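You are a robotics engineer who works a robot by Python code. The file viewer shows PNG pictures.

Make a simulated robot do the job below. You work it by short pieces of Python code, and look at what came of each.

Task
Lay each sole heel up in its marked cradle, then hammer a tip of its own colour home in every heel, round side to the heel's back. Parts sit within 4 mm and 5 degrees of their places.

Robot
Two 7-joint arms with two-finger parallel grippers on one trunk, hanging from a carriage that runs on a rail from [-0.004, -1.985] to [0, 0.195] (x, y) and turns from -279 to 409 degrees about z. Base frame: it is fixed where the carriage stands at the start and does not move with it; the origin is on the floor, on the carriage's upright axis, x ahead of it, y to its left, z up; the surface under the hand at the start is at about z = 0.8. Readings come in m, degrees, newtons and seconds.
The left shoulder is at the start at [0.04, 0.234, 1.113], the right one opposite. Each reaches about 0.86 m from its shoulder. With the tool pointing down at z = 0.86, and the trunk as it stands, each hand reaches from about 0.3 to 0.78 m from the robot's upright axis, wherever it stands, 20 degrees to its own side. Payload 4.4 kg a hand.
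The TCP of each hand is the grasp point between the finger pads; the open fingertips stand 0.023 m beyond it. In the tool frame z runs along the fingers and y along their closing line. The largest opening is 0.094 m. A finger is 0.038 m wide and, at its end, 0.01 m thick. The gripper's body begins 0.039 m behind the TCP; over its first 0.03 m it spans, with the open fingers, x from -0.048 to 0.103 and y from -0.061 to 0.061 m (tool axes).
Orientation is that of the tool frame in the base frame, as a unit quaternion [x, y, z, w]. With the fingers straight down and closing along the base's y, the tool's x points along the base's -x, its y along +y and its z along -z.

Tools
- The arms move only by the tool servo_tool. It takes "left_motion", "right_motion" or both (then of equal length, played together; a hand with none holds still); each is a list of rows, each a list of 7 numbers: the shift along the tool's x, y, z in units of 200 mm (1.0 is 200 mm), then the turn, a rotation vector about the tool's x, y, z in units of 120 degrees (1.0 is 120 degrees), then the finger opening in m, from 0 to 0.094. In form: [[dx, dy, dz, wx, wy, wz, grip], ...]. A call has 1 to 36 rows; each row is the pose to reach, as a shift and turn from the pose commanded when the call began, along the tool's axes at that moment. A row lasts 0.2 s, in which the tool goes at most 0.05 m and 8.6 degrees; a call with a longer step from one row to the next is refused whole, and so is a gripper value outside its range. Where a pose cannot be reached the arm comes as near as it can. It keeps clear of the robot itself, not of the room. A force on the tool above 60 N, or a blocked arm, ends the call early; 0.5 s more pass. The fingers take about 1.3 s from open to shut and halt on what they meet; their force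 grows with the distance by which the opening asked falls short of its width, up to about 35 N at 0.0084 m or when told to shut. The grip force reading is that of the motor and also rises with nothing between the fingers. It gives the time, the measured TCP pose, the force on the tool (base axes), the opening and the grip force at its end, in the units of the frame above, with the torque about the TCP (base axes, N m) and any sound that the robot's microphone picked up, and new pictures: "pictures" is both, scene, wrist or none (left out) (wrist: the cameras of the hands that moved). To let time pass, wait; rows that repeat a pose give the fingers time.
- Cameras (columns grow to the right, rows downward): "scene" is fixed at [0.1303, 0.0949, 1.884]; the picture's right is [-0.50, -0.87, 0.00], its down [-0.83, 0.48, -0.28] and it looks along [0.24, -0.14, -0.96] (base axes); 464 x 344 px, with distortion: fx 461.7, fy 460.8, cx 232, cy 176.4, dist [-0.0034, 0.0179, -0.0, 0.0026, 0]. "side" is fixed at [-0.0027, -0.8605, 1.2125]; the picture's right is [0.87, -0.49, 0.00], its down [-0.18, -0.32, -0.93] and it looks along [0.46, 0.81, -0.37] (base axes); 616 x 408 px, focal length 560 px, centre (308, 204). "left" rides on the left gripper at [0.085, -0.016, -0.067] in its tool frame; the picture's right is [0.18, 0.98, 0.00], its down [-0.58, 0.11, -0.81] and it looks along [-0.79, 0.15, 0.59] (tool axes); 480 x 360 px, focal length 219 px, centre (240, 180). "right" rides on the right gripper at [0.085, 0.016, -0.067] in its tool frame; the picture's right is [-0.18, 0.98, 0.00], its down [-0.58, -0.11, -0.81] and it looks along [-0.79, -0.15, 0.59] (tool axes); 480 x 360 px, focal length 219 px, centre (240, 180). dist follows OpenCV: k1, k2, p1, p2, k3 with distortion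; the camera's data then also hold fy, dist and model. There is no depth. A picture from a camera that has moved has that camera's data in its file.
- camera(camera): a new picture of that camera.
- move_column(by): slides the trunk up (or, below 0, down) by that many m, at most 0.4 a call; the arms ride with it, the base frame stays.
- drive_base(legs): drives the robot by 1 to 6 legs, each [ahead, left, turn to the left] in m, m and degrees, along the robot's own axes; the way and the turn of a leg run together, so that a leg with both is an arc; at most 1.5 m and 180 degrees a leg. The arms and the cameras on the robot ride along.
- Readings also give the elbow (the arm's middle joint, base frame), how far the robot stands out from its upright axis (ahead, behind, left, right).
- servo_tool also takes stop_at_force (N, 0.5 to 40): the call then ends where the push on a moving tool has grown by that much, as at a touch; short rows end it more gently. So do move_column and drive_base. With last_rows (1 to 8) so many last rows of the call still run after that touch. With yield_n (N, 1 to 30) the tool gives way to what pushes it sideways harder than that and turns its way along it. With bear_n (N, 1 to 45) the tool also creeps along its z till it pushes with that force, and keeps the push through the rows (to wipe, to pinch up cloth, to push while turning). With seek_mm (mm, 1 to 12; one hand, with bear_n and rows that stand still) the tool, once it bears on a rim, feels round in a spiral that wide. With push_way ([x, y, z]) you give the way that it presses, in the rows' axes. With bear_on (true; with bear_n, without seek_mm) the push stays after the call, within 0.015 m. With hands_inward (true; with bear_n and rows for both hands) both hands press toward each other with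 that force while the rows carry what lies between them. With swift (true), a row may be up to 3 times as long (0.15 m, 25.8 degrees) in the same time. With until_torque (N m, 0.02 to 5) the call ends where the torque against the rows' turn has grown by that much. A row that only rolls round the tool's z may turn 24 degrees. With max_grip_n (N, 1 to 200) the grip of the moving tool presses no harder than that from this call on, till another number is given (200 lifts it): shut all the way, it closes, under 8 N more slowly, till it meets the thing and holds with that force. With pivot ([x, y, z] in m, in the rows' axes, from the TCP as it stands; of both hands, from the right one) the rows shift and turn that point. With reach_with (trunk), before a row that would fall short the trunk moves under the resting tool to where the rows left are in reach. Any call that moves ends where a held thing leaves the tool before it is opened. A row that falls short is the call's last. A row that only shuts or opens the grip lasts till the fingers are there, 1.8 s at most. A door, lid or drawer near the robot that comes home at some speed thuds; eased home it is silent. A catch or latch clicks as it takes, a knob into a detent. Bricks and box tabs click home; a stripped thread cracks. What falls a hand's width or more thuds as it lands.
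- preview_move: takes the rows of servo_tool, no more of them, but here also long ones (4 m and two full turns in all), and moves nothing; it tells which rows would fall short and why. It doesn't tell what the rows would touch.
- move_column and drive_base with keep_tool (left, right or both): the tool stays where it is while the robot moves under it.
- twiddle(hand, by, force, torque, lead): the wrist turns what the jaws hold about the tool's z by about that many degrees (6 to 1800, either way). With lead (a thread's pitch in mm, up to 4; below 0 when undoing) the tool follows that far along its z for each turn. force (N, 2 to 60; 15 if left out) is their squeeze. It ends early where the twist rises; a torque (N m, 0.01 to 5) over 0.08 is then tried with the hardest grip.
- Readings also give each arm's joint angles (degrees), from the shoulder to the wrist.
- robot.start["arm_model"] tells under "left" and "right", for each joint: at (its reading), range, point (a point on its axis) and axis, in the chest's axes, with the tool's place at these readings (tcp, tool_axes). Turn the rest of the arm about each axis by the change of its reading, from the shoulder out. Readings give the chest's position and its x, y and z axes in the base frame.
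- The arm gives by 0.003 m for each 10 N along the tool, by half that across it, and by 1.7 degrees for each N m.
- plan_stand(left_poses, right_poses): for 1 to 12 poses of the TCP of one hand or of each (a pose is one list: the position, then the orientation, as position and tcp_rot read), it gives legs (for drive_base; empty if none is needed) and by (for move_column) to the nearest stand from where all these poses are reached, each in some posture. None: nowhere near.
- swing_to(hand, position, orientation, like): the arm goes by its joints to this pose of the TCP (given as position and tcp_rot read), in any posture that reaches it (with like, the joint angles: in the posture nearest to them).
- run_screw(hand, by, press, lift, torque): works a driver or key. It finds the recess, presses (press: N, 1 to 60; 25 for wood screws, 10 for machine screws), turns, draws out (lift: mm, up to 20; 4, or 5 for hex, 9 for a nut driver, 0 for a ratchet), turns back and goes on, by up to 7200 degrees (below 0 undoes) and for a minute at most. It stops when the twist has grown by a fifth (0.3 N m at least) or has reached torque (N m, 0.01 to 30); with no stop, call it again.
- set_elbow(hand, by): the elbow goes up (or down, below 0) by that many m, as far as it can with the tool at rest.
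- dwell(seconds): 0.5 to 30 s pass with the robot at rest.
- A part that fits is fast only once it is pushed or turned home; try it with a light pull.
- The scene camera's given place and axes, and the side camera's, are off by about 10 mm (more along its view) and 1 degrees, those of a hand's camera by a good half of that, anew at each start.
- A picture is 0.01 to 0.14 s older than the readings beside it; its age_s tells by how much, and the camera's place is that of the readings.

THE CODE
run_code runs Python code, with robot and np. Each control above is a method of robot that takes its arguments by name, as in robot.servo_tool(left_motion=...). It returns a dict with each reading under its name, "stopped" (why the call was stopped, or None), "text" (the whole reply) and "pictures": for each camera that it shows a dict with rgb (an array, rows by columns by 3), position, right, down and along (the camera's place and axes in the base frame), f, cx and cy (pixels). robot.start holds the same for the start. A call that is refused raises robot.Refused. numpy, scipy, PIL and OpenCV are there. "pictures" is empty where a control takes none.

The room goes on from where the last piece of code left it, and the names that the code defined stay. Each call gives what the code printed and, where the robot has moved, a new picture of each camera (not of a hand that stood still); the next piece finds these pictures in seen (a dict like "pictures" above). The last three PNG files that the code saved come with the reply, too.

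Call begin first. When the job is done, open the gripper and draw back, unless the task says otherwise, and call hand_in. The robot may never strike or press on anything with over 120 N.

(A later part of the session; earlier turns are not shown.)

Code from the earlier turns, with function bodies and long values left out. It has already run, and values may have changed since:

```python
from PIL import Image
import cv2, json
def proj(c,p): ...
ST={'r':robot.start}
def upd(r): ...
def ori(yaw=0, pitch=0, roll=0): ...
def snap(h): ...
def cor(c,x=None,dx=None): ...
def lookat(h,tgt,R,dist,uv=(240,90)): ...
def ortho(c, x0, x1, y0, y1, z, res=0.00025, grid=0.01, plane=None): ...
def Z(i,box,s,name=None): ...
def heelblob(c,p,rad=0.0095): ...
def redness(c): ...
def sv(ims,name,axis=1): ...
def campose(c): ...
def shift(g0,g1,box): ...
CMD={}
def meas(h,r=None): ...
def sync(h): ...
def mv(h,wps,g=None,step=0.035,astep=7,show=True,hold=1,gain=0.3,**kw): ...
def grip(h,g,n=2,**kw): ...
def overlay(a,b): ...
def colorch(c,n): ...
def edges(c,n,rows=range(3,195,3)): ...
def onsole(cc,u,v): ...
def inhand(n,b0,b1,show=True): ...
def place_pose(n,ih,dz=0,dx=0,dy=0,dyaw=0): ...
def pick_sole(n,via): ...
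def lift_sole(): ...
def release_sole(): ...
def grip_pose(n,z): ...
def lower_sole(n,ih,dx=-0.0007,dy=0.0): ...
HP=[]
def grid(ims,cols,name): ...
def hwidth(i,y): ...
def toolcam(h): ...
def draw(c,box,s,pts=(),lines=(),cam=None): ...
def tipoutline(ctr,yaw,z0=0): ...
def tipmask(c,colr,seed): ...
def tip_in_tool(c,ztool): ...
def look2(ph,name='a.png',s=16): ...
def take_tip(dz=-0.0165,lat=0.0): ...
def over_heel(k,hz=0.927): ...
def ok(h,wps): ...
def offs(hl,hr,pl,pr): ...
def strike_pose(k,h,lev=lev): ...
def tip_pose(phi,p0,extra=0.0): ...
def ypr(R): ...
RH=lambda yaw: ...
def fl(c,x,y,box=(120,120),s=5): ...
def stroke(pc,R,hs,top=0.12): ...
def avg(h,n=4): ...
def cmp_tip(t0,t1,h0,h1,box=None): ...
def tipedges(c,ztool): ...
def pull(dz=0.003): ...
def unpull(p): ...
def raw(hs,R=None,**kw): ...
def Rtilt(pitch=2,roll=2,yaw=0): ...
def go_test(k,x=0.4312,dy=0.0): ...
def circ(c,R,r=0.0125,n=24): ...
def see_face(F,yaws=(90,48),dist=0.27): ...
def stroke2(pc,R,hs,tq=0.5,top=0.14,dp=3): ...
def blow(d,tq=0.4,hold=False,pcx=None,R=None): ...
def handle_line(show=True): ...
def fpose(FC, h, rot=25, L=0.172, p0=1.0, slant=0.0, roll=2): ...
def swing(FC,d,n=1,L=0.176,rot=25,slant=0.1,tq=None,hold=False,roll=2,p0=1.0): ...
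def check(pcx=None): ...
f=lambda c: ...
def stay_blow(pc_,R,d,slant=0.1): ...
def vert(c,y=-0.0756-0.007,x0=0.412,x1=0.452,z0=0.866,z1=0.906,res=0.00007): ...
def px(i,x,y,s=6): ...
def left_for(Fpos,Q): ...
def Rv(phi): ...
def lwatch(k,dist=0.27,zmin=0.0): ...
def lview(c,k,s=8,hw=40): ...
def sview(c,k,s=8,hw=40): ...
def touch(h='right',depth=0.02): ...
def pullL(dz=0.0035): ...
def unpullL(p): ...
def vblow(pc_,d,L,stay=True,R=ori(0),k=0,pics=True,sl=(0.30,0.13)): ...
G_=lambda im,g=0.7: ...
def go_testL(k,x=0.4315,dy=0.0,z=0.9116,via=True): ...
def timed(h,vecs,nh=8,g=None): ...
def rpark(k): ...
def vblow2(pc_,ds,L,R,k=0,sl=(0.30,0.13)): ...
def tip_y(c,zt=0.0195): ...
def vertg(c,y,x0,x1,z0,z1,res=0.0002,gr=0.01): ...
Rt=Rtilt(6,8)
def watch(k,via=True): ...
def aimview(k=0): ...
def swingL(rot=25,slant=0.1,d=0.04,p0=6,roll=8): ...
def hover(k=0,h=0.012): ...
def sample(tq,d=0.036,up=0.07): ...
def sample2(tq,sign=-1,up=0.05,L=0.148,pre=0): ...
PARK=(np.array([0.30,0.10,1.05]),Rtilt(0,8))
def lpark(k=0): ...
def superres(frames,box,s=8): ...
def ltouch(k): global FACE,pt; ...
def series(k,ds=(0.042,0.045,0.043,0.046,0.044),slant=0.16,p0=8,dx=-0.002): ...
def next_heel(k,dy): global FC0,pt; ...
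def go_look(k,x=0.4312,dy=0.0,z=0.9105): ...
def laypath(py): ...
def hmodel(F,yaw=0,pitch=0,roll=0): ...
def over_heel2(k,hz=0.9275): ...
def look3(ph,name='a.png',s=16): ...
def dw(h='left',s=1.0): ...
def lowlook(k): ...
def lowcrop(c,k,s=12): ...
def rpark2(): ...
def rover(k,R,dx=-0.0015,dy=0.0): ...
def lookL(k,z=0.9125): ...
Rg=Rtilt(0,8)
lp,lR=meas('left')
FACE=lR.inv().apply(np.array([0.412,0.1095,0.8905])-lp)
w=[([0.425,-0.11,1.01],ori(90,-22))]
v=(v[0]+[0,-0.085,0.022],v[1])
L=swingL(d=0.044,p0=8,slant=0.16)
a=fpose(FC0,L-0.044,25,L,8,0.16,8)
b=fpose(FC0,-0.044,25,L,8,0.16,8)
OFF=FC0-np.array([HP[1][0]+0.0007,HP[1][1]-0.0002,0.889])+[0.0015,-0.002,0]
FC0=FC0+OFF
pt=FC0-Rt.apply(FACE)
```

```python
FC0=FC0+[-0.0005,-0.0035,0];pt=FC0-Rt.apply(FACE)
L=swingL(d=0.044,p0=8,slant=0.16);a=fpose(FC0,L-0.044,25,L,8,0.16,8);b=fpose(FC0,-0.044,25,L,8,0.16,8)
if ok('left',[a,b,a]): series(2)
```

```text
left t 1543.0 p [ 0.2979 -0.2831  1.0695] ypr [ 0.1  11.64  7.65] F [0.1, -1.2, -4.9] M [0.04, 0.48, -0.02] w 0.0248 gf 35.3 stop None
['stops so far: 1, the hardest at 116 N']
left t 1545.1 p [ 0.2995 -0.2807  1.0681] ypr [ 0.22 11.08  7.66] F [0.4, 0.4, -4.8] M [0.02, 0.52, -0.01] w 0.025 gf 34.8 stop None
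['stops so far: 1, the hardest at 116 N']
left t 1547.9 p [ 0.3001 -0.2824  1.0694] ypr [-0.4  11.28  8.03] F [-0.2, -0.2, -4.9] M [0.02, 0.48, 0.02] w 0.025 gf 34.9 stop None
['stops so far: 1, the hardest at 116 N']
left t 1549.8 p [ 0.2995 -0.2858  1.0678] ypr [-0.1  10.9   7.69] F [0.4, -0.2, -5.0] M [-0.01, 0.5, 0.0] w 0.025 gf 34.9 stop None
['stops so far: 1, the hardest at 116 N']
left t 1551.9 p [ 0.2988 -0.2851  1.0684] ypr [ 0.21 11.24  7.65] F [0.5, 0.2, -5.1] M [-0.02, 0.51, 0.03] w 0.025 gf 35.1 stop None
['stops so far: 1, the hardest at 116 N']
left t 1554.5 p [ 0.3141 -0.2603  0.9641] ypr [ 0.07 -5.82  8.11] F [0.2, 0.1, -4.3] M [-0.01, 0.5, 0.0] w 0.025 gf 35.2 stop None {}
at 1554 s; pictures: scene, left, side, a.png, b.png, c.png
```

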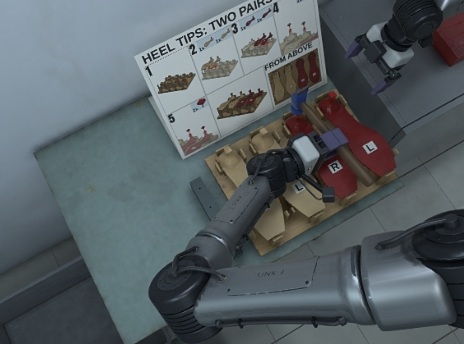

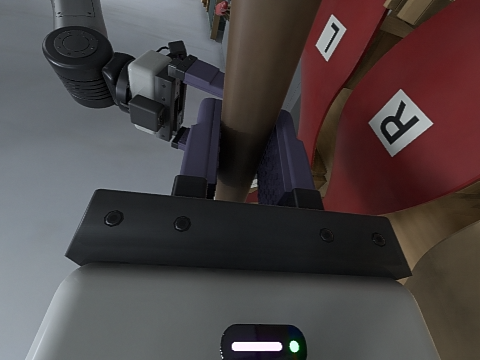

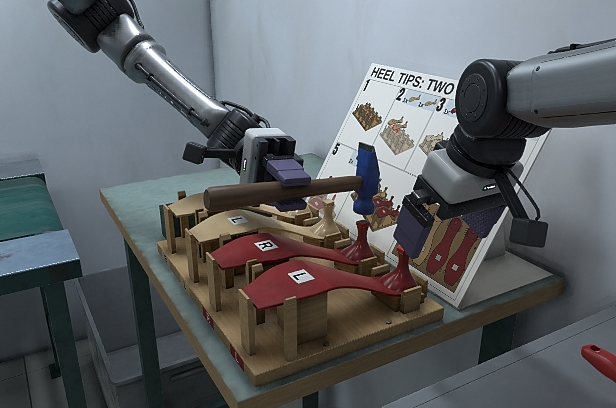

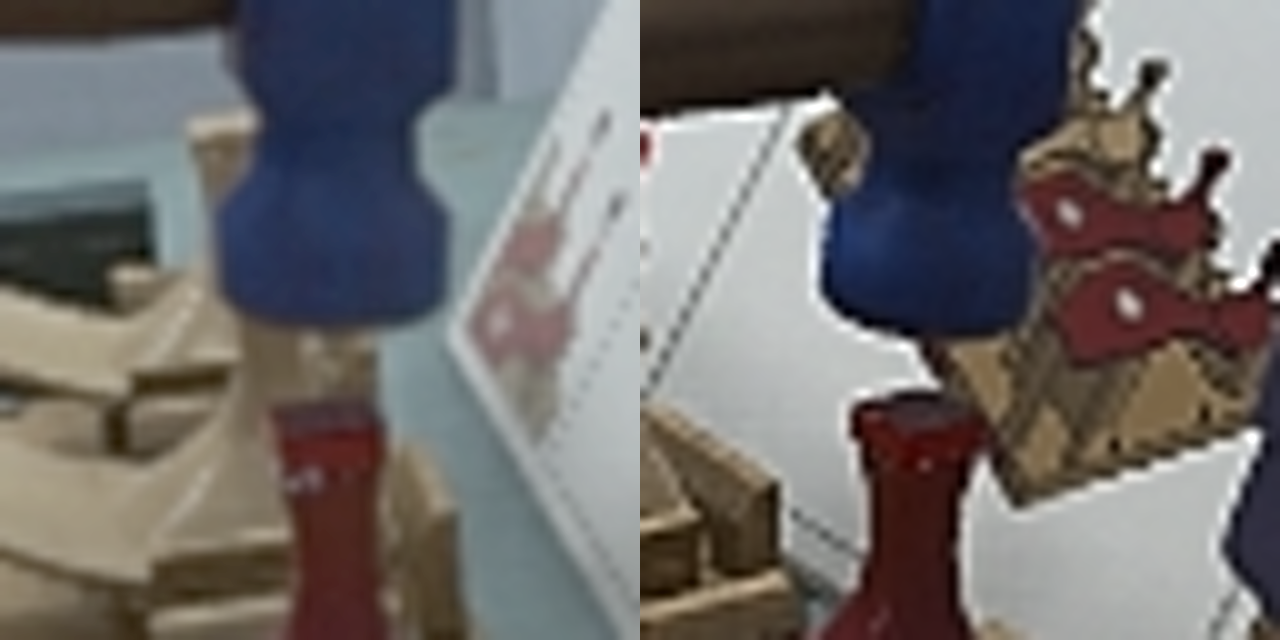

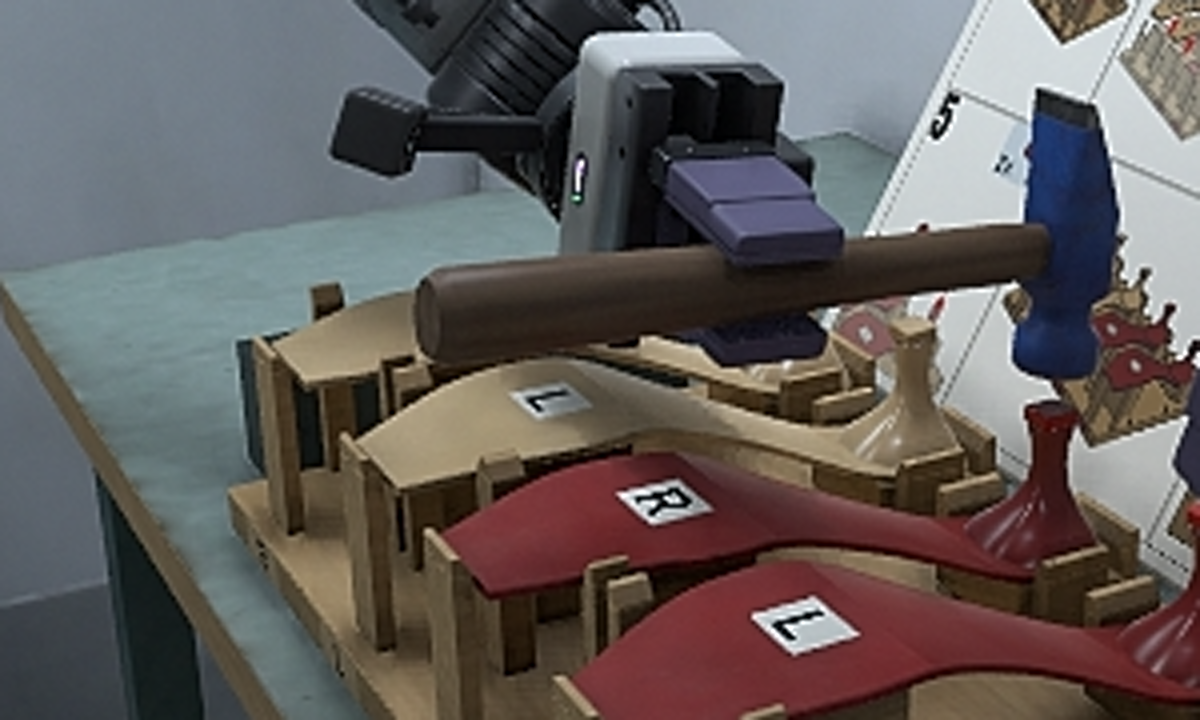

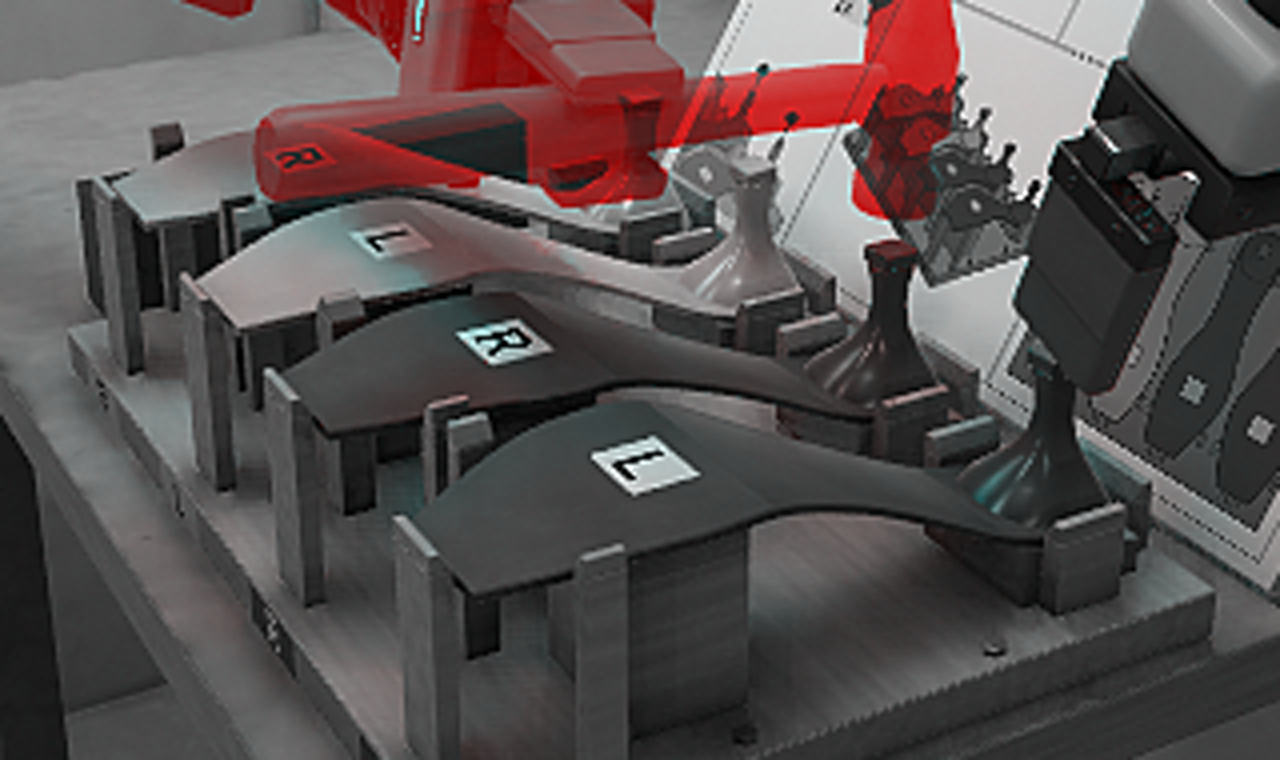

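```python
OFF=FC0-np.array([HP[2][0]+0.0007,HP[2][1]-0.0002,0.889])
next_heel(3,-0.094)
FC0=FC0+OFF;pt=FC0-Rt.apply(FACE);print(FC0,CMD['right'][0])
ltouch(3)
```

```text
[-0.0021, -0.4811, -0.1] None
[ 0.4324 -0.3593  0.889 ] [ 0.4267 -0.5278  0.9555]
left t 1559.7 p [ 0.3139 -0.3513  0.9617] ypr [ 0.01 -5.79  8.13] F [-0.3, -0.3, -4.2] M [0.02, 0.5, -0.01] w 0.025 gf 35.2 stop None {}
left t 1564.2 p [ 0.3141 -0.3538  0.9514] ypr [ 0.04 -5.72  8.02] F [0.4, -1.0, -3.0] M [-0.01, 0.4, 0.01] w 0.025 gf 35.1 stop stopped in row 20 (left hand): the force on the tool changed by as much as was asked; the commanded pose now lies on the row's line, as far along as the tool got {}
dz -0.001361037591368408
at 1566 s; pictures: scene, right, left, side, a.png, b.png
```

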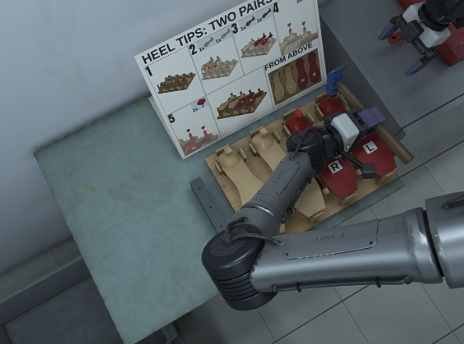

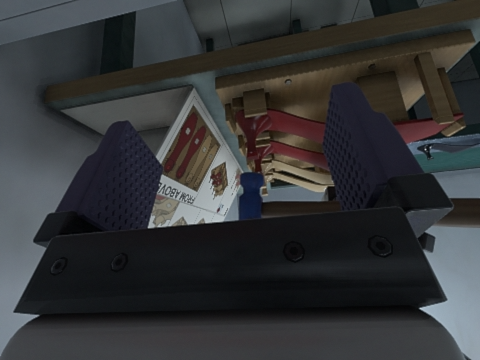

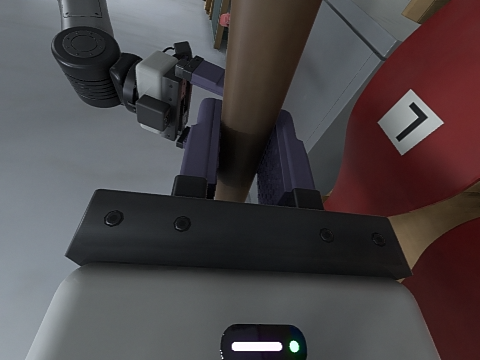

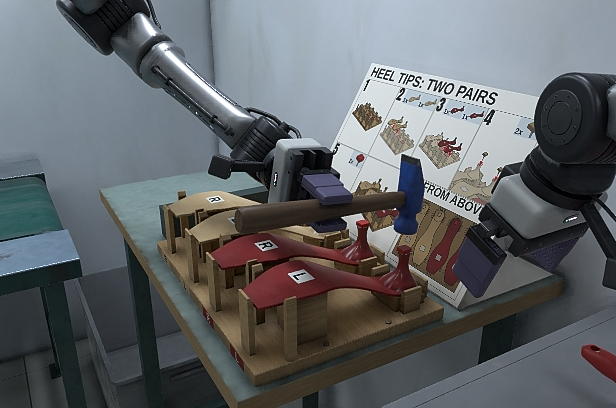

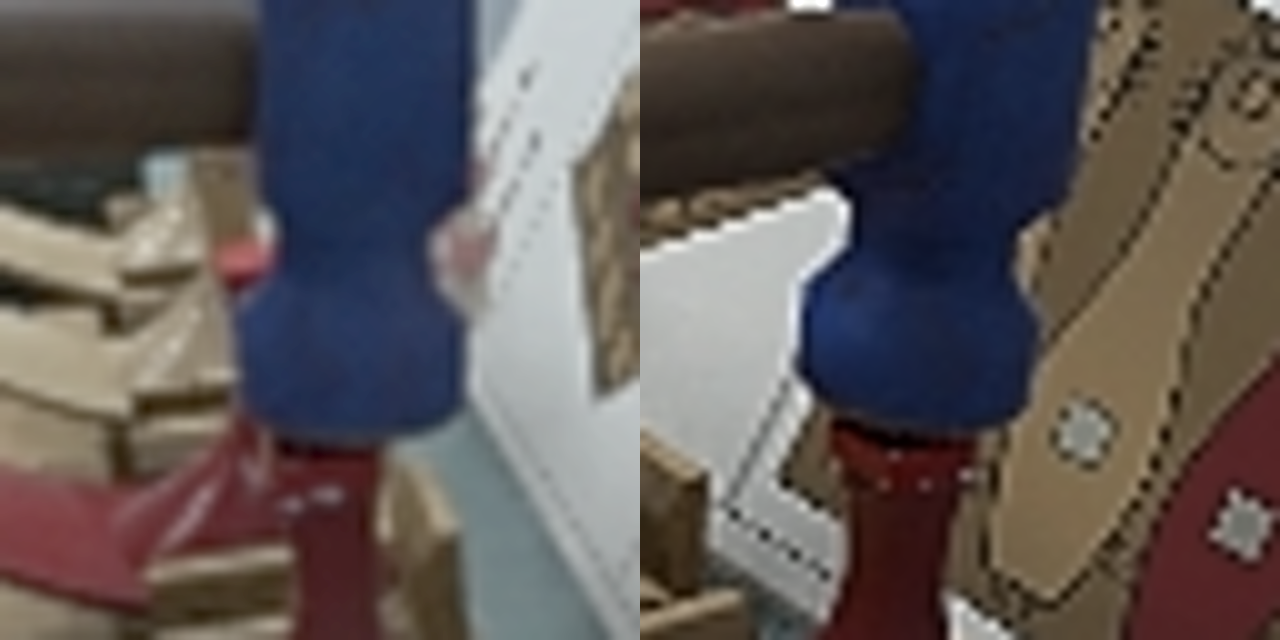

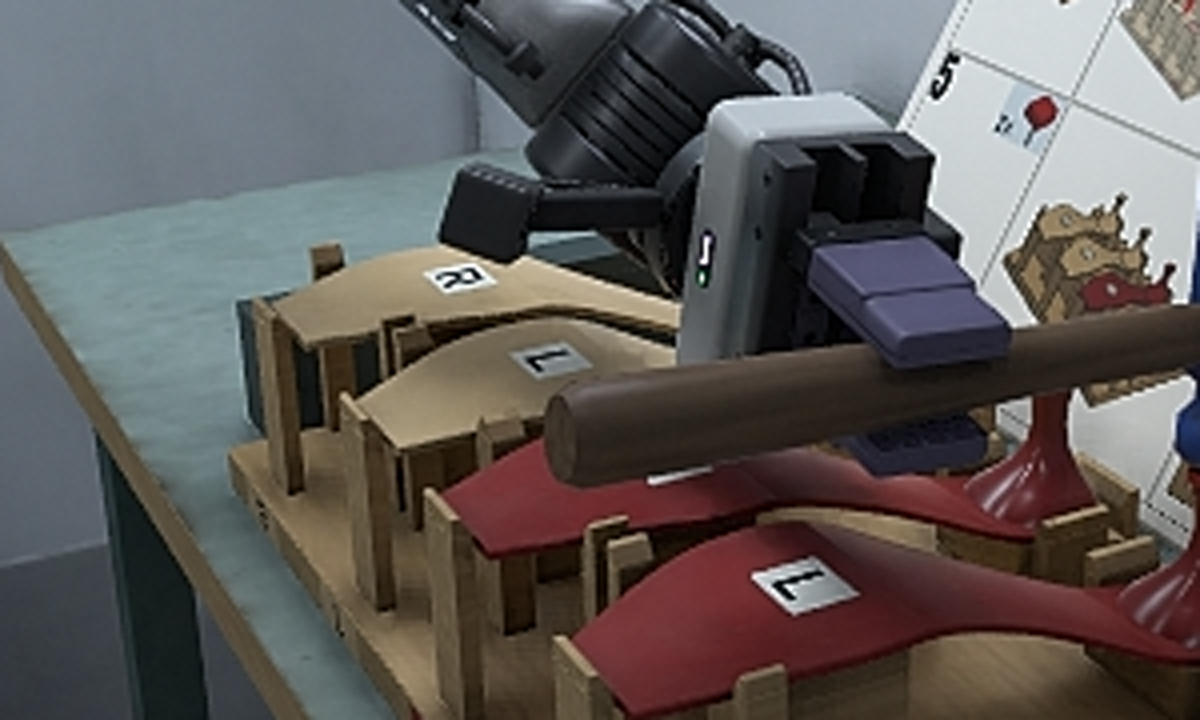

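```python
FC0=FC0+[-0.002,-0.001,0];pt=FC0-Rt.apply(FACE)
L=swingL(d=0.044,p0=8,slant=0.16);a=fpose(FC0,L-0.044,25,L,8,0.16,8);b=fpose(FC0,-0.044,25,L,8,0.16,8)
if ok('left',[a,b,a]): series(3)
```

```text
left t 1570.1 p [ 0.2978 -0.3806  1.0705] ypr [-0.15 11.39  7.93] F [0.2, -0.1, -4.5] M [0.0, 0.53, 0.01] w 0.025 gf 35.6 stop None
['stops so far: 1, the hardest at 116 N']
left t 1572.2 p [ 0.2958 -0.3769  1.0662] ypr [ 0.12 11.15  7.82] F [-0.8, 0.3, -4.5] M [-0.02, 0.49, 0.0] w 0.025 gf 35.1 stop None
['stops so far: 1, the hardest at 116 N']
left t 1574.3 p [ 0.2943 -0.379   1.0661] ypr [ 0.09 11.65  7.74] F [0.5, -0.3, -4.8] M [-0.04, 0.48, 0.01] w 0.025 gf 34.9 stop None
['stops so far: 1, the hardest at 116 N']
left t 1576.2 p [ 0.2975 -0.3779  1.0618] ypr [-0.04 10.82  8.01] F [0.4, 0.2, -5.8] M [0.0, 0.52, 0.01] w 0.025 gf 35.1 stop None
['stops so far: 1, the hardest at 116 N']
left t 1578.2 p [ 0.2986 -0.3803  1.0654] ypr [ 0.16 11.57  7.89] F [0.2, -0.1, -4.9] M [-0.05, 0.49, -0.03] w 0.025 gf 34.4 stop None
['stops so far: 1, the hardest at 116 N']
left t 1580.7 p [ 0.3127 -0.3546  0.9642] ypr [ 0.04 -5.94  7.98] F [0.2, 0.4, -4.9] M [-0.01, 0.5, 0.01] w 0.025 gf 35.0 stop None {}
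at 1581 s; pictures: scene, left, side, a.png, b.png, c.png
```

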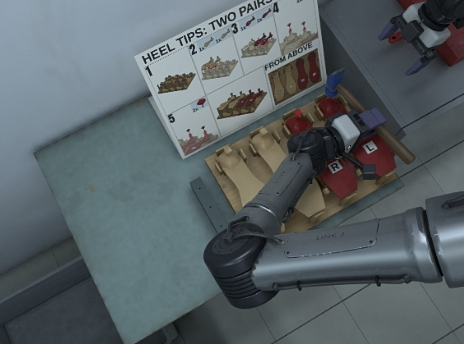

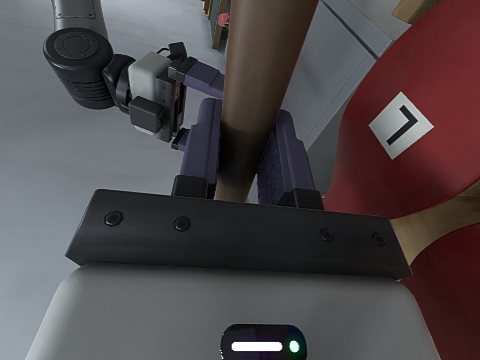

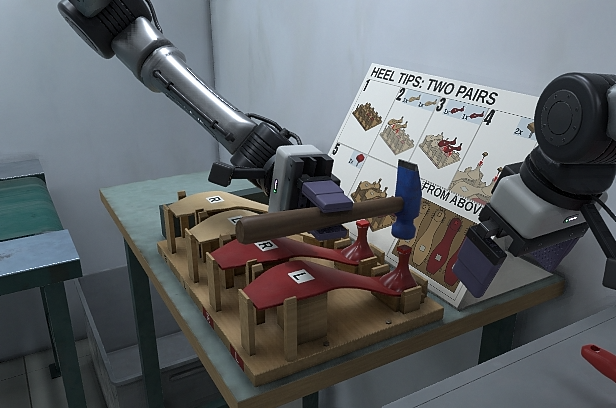

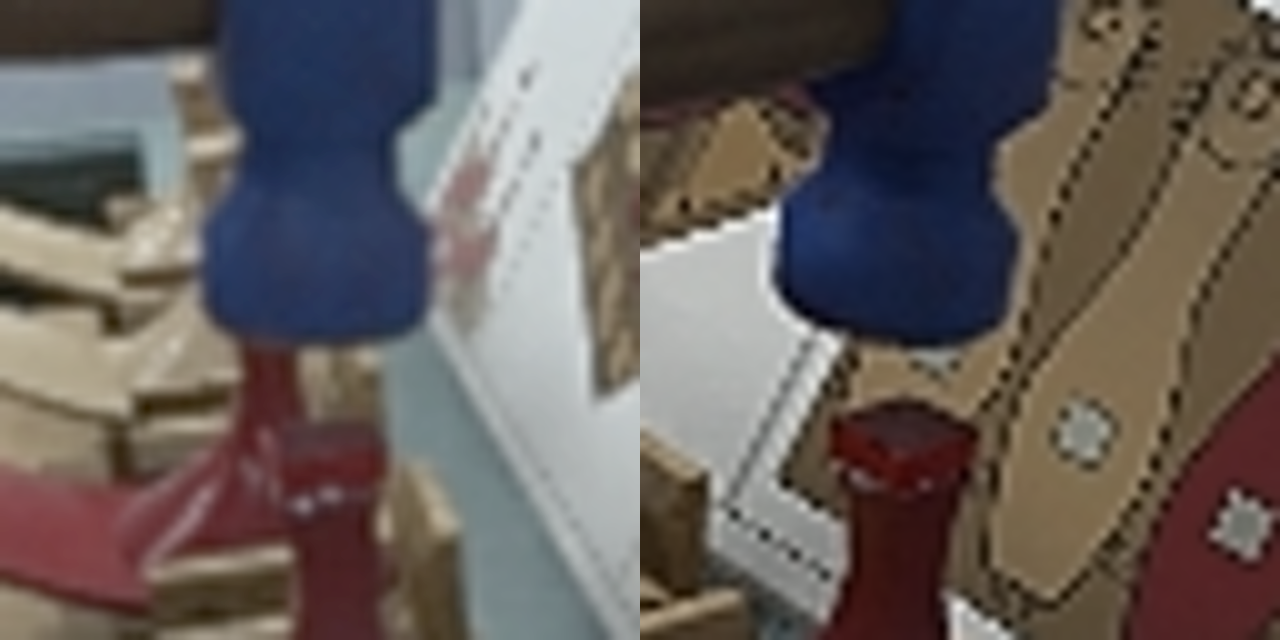

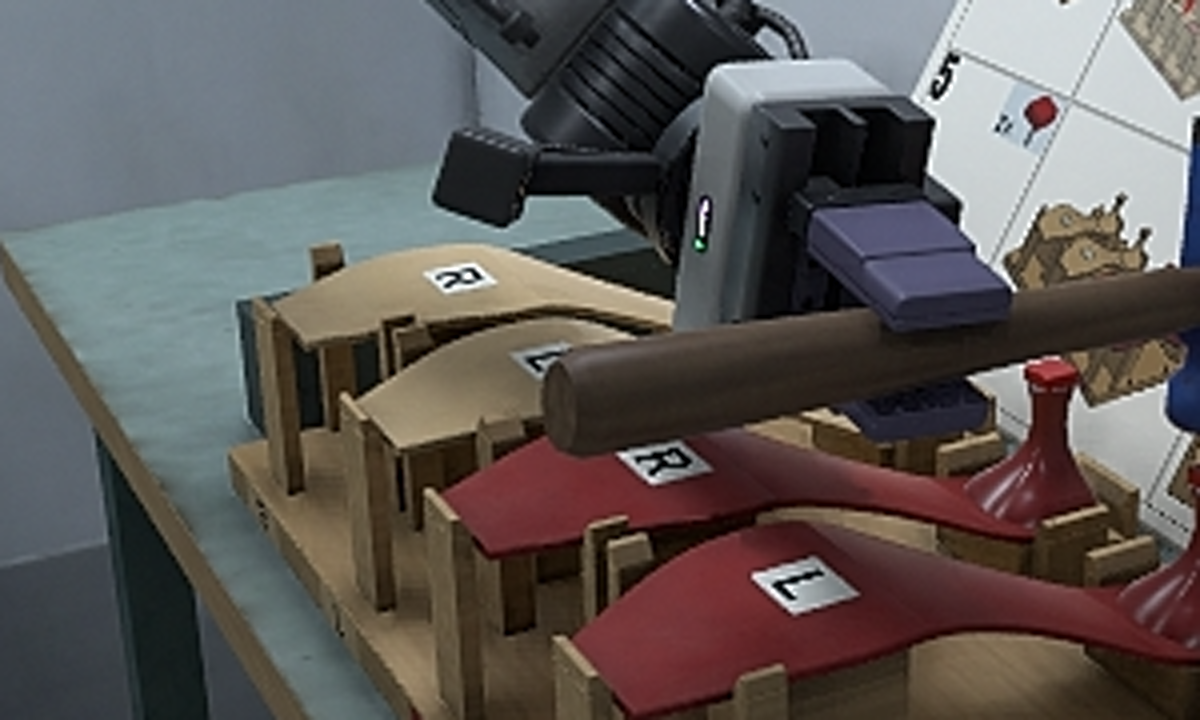

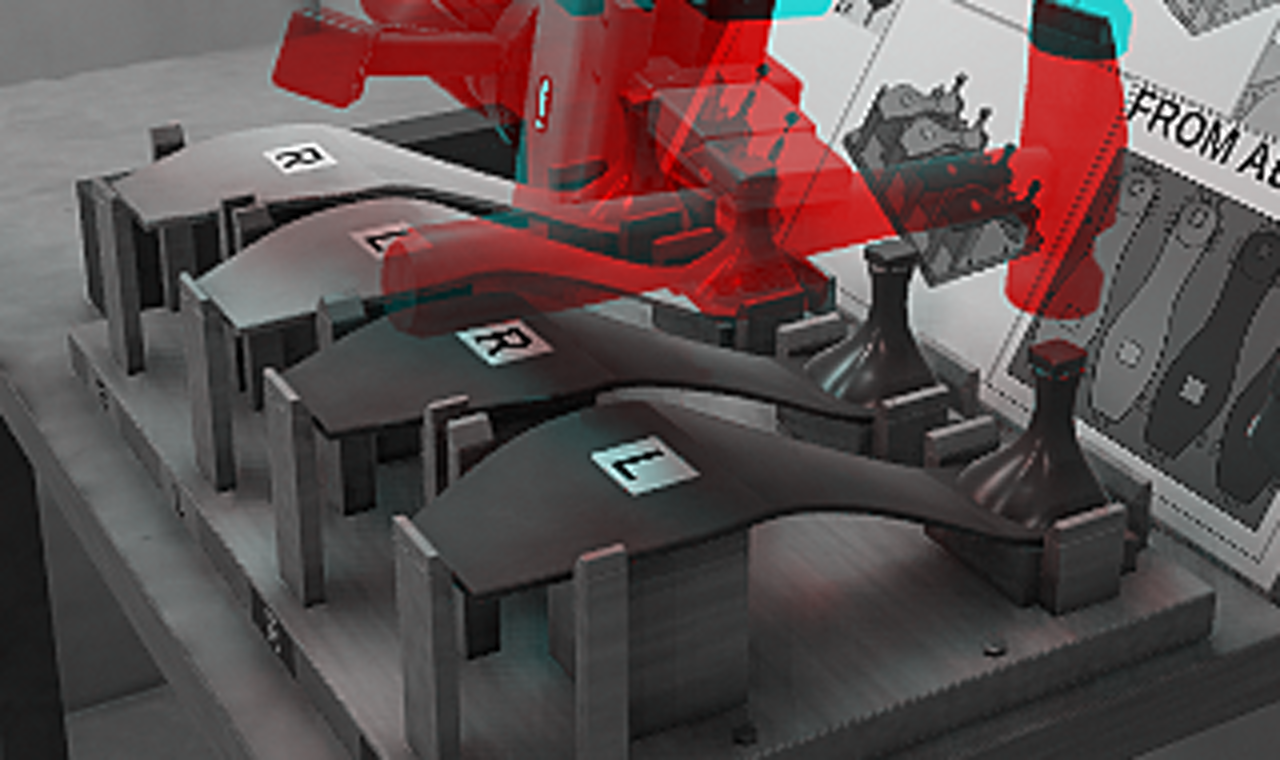

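```python
p,R=CMD['left']
w=[([p[0],p[1],1.05],R),([0.30,-0.09,1.06],PARK[1])]
if ok('left',w): mv('left',w,step=0.02,astep=4)
p,R=CMD['right']
w=[([p[0],p[1],1.0],ori(80,-15)),([0.425,-0.53,1.0],ori(40,-5)),([0.43,-0.546,1.0],ori(0))]
if ok('right',w): mv('right',w,g=0.034,step=0.02,hold=1)
r=upd(robot.drive_base(legs=[[0,0.19,0]]));print(r['robot x, y, heading'],r['stopped']);sync('left');sync('right')
def lookR(k,z=0.9125):
    y=HP[k][1]+0.0005;p,R=CMD['right']
    w=[([p[0],p[1],max(p[2],0.96)],R),([0.4315,y,0.96],ori(0)),([0.4315,y,0.93],ori(0))]
    if not ok('right',w): return
    mv('right',w,g=0.034,step=0.02,hold=2,show=False)
    r=mv('right',[([0.4315,y,z],ori(0))],step=0.002,stop_at_force=3,hold=2,gain=0)
    c=avg('right',3);return c,tipedges(c,meas('right')[0][2]-0.8903)
ims={};cs={}
for k in (3,2,1,0):
    cs[k],ims[k]=lookR(k)
grid([ims[k] for k in range(4)],2,'a.png')
p,R=CMD['right'];mv('right',[([p[0],p[1],0.98],R)],step=0.012,hold=1)
```

```text
left t 1585.1 p [ 0.2995 -0.0914  1.0603] ypr [ 0.03 -0.18  7.55] F [0.2, 0.2, -4.9] M [-0.01, 0.5, 0.01] w 0.025 gf 35.0 stop None {}
right t 1588.7 p [ 0.4296 -0.5464  1.001 ] ypr [ 0.21 -0.03 -0.13] F [-0.3, 0.4, 0.0] M [-0.02, 0.01, -0.01] w 0.0343 gf 0.0 stop None {}
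[-0.0045, -0.2952, -0.4] None
right t 1594.7 p [ 0.4316 -0.3558  0.9125] ypr [ 0.16 -0.   -0.05] F [0.2, -0.1, 0.6] M [-0.03, -0.04, -0.02] w 0.0343 gf 0.0 stop None {}
right t 1599.6 p [ 0.4321 -0.261   0.9126] ypr [-0.36 -0.09 -0.05] F [-0.5, -0.5, -0.3] M [0.0, -0.03, -0.03] w 0.0343 gf 0.1 stop None {}
right t 1604.6 p [ 0.4325 -0.167   0.9134] ypr [-0.39 -0.05 -0.08] F [0.1, -0.1, -0.4] M [0.0, -0.02, 0.02] w 0.0343 gf 0.1 stop None {}
right t 1609.5 p [ 0.4326 -0.0753  0.9136] ypr [ 0.15 -0.05  0.  ] F [0.3, 0.8, -0.2] M [0.02, 0.01, 0.01] w 0.0343 gf 0.1 stop None {}
right t 1611.1 p [ 0.432  -0.0767  0.9796] ypr [ 0.13 -0.09 -0.03] F [1.0, -0.3, 0.7] M [-0.02, 0.01, 0.02] w 0.0343 gf 0.1 stop None {}
at 1611 s; pictures: scene, right, left, side, a.png
```

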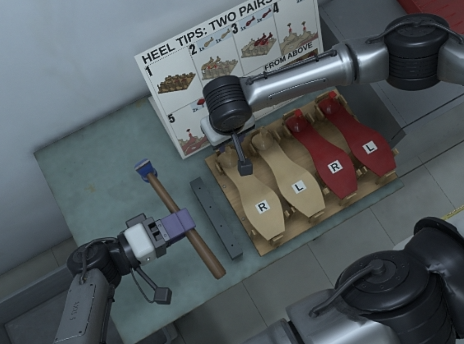

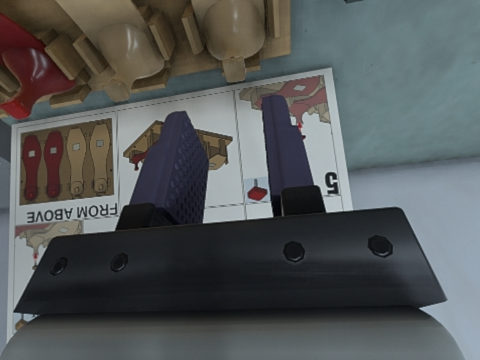

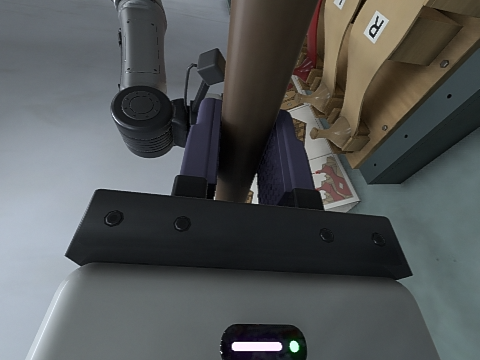

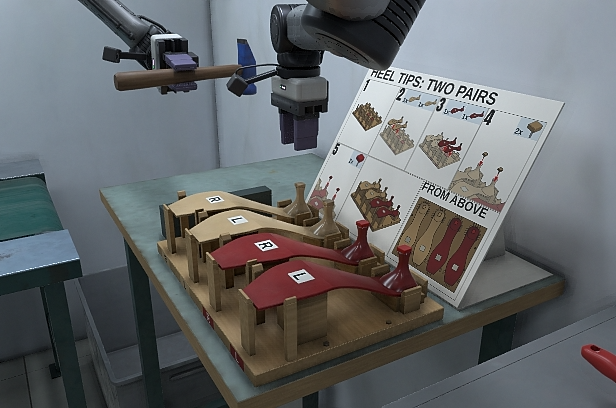

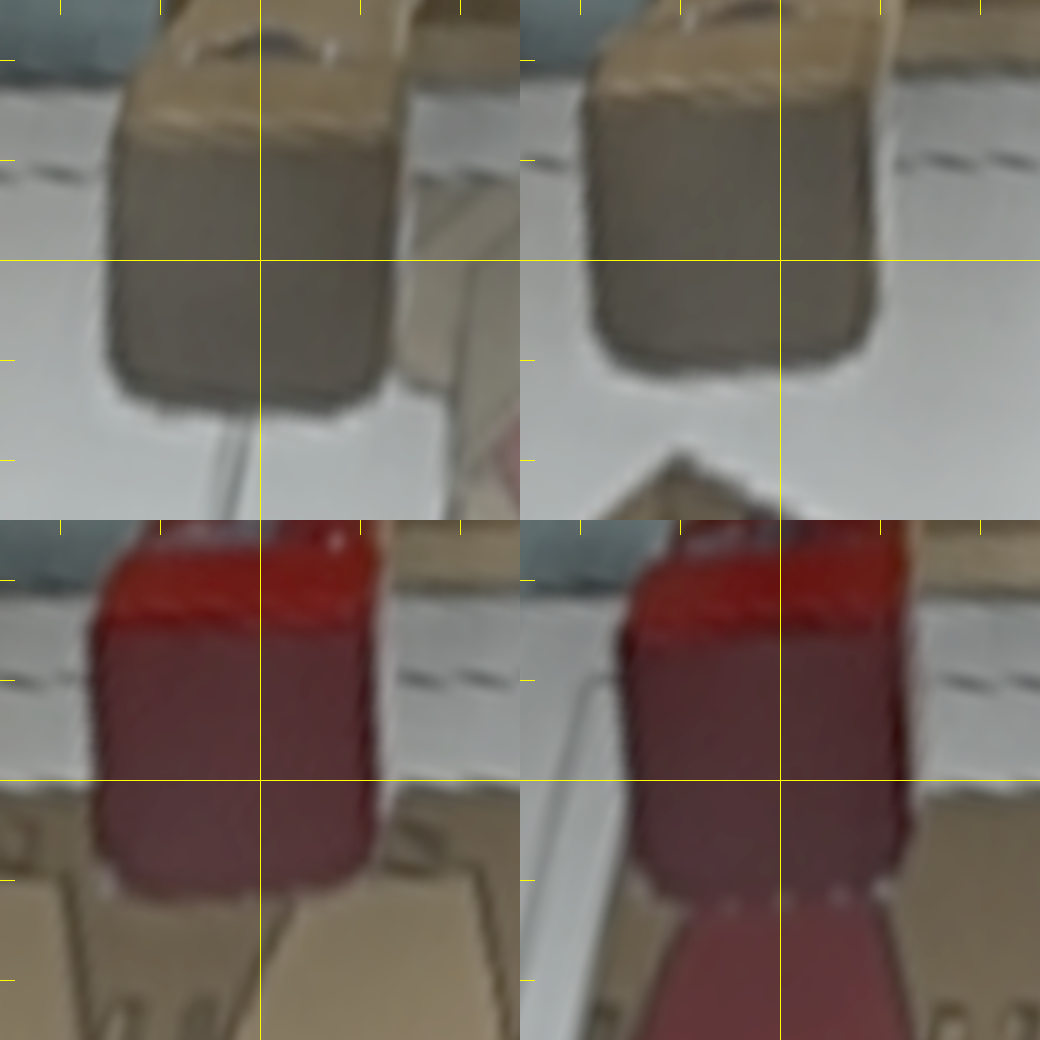

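```python
from scipy import ndimage as ndi
def rect(c,z=0.8903,cx=0.432,cy=0.0,hw=0.013,res=0.0001):
    xs=cx+np.arange(-hw,hw,res);ys=cy+np.arange(-hw,hw,res)
    Y,X=np.meshgrid(ys,xs);uv=proj(cor(c),np.stack([X,Y,0*X+z],-1).reshape(-1,3)).reshape(*X.shape,2).astype(np.float32)
    return cv2.remap(c['rgb'].astype(np.float32),uv[...,0],uv[...,1],cv2.INTER_CUBIC),xs,ys
def yawfit(c,k,show=None):
    im,xs,ys=rect(c,cy=HP[k][1]);g=im[...,1:].mean(-1);g=ndi.gaussian_filter(g,2)
    # top-face centre: darkest blob
    d=ndi.uniform_filter(g,120);i0,j0=np.unravel_index(np.argmin(d[90:180,90:170]),(90,80));i0+=90;j0+=90
    gy=np.gradient(g,axis=1);out=[];vis=G_(im.clip(0,255)).copy()
    for sg,(a,b) in ((-1,(j0-100,j0-45)),(1,(j0+45,j0+100))):
        P=[]
        for i in range(i0-45,i0+36,2):
            s=sg*gy[i,max(a,1):b];j=np.argmax(s);w=s[max(j-5,0):j+6].clip(0)**2;jj=np.arange(len(s))[max(j-5,0):j+6]
            P.append((i,max(a,1)+(w*jj).sum()/w.sum()))
        P=np.array(P);f=np.polyfit(P[:,0],P[:,1],1);out.append((round(np.degrees(np.arctan(f[0])),1),round(float(np.std(P[:,1]-np.polyval(f,P[:,0]))),2)))
        for i,j in P: vis[int(i),int(round(j))]=(0,255,0)
    return out,cv2.resize(vis,None,fx=2,fy=2,interpolation=cv2.INTER_NEAREST)
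V=[]
for k in range(4):
    o,v=yawfit(cs[k],k);print(k,o);V.append(v)
grid(V,2,'a.png')
```

```text
0 [(np.float64(-0.8), 0.21), (np.float64(-1.9), 0.43)]
1 [(np.float64(2.6), 0.29), (np.float64(1.3), 0.37)]
2 [(np.float64(-0.3), 1.31), (np.float64(0.5), 0.31)]
3 [(np.float64(3.2), 0.91), (np.float64(0.4), 1.21)]
at 1611 s; pictures: a.png
```

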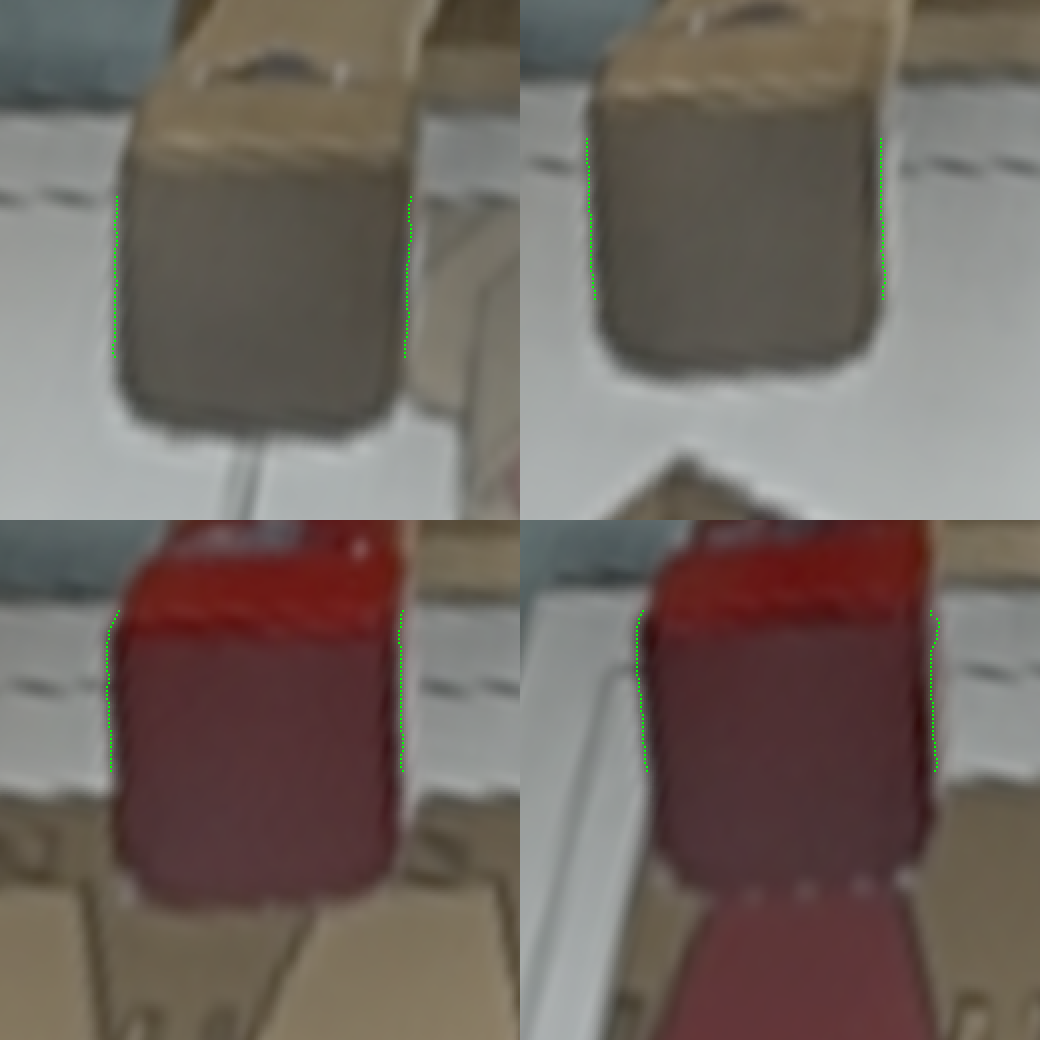

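```python
def at_tipR(k,yaw=-1.5,dy=0.0,z=0.9098):
    y=HP[k][1]+dy;p,R=CMD['right'];Rq=ori(yaw)
    w=[([p[0],p[1],max(p[2],0.96)],R),([0.4315,y,0.96],Rq),([0.4315,y,0.93],Rq)]
    if not ok('right',w): return
    mv('right',w,g=0.026,step=0.025,hold=5,show=False)
    r=mv('right',[([0.4315,y,z],Rq)],step=0.002,stop_at_force=3,hold=3,gain=0)
    c=avg('right',2);im=tipedges(c,0.0195)
    Image.fromarray(np.hstack([im,G_(Z(c,(180,80,284,184),5))])).save('a.png');return c
c=at_tipR(3)
```

```text
right t 1618.7 p [ 0.4317 -0.3565  0.9101] ypr [-1.25 -0.29  0.12] F [0.3, 0.2, -0.4] M [-0.02, -0.03, 0.02] w 0.026 gf 0.1 stop None {}
at 1619 s; pictures: scene, right, side, a.png
```

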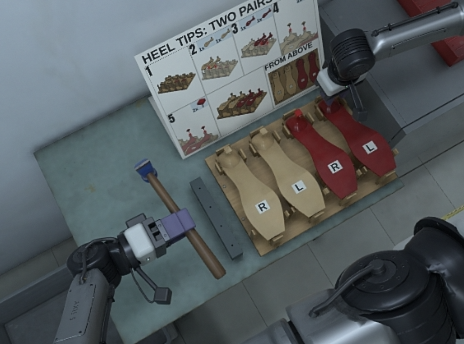

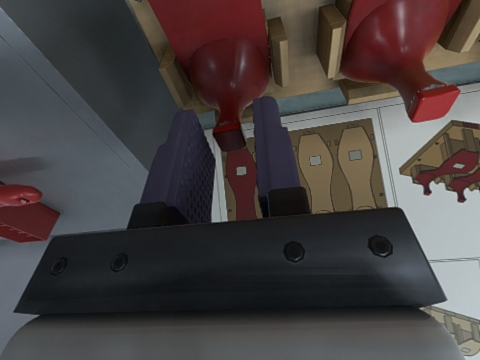

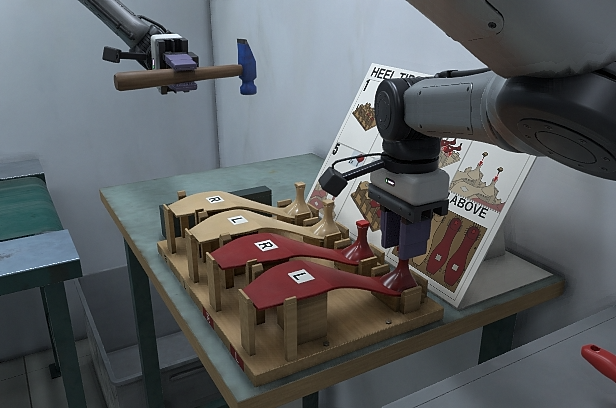

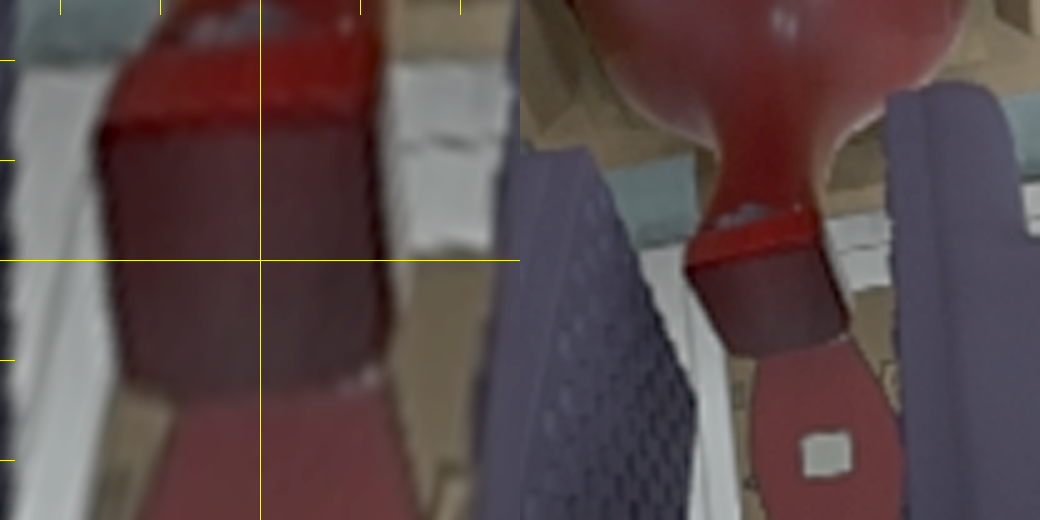

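```python
def pinchR():
    grip('right',0.0,n=3,max_grip_n=10);a1=snap('right')
    grip('right',0.026,n=4);c=avg('right',3)
    return a1,c
a1,c3=pinchR();o,v3=yawfit(c3,3);print(o)
Image.fromarray(np.hstack([tipedges(a1,0.0195),tipedges(c3,0.0195),v3])).save('b.png')
c=at_tipR(1,dy=-0.0012)
```

```text
right t 1620.5 p [ 0.4309 -0.3561  0.9104] ypr [-1.38  0.23  0.23] F [-0.3, -0.3, 0.0] M [-0.02, 0.0, 0.02] w 0.0145 gf 8.7 stop None
right t 1622.1 p [ 0.4306 -0.3564  0.9103] ypr [-1.38  0.23  0.23] F [0.5, -0.4, -0.1] M [0.01, -0.01, -0.02] w 0.0265 gf 0.0 stop None
[(np.float64(-1.1), 0.18), (np.float64(-2.8), 0.82)]
right t 1628.8 p [ 0.4298 -0.1677  0.9095] ypr [-1.58  0.09  0.1 ] F [0.2, -0.9, -0.1] M [0.02, -0.02, -0.01] w 0.0265 gf 0.0 stop None {}
at 1629 s; pictures: scene, right, side, b.png, a.png
```

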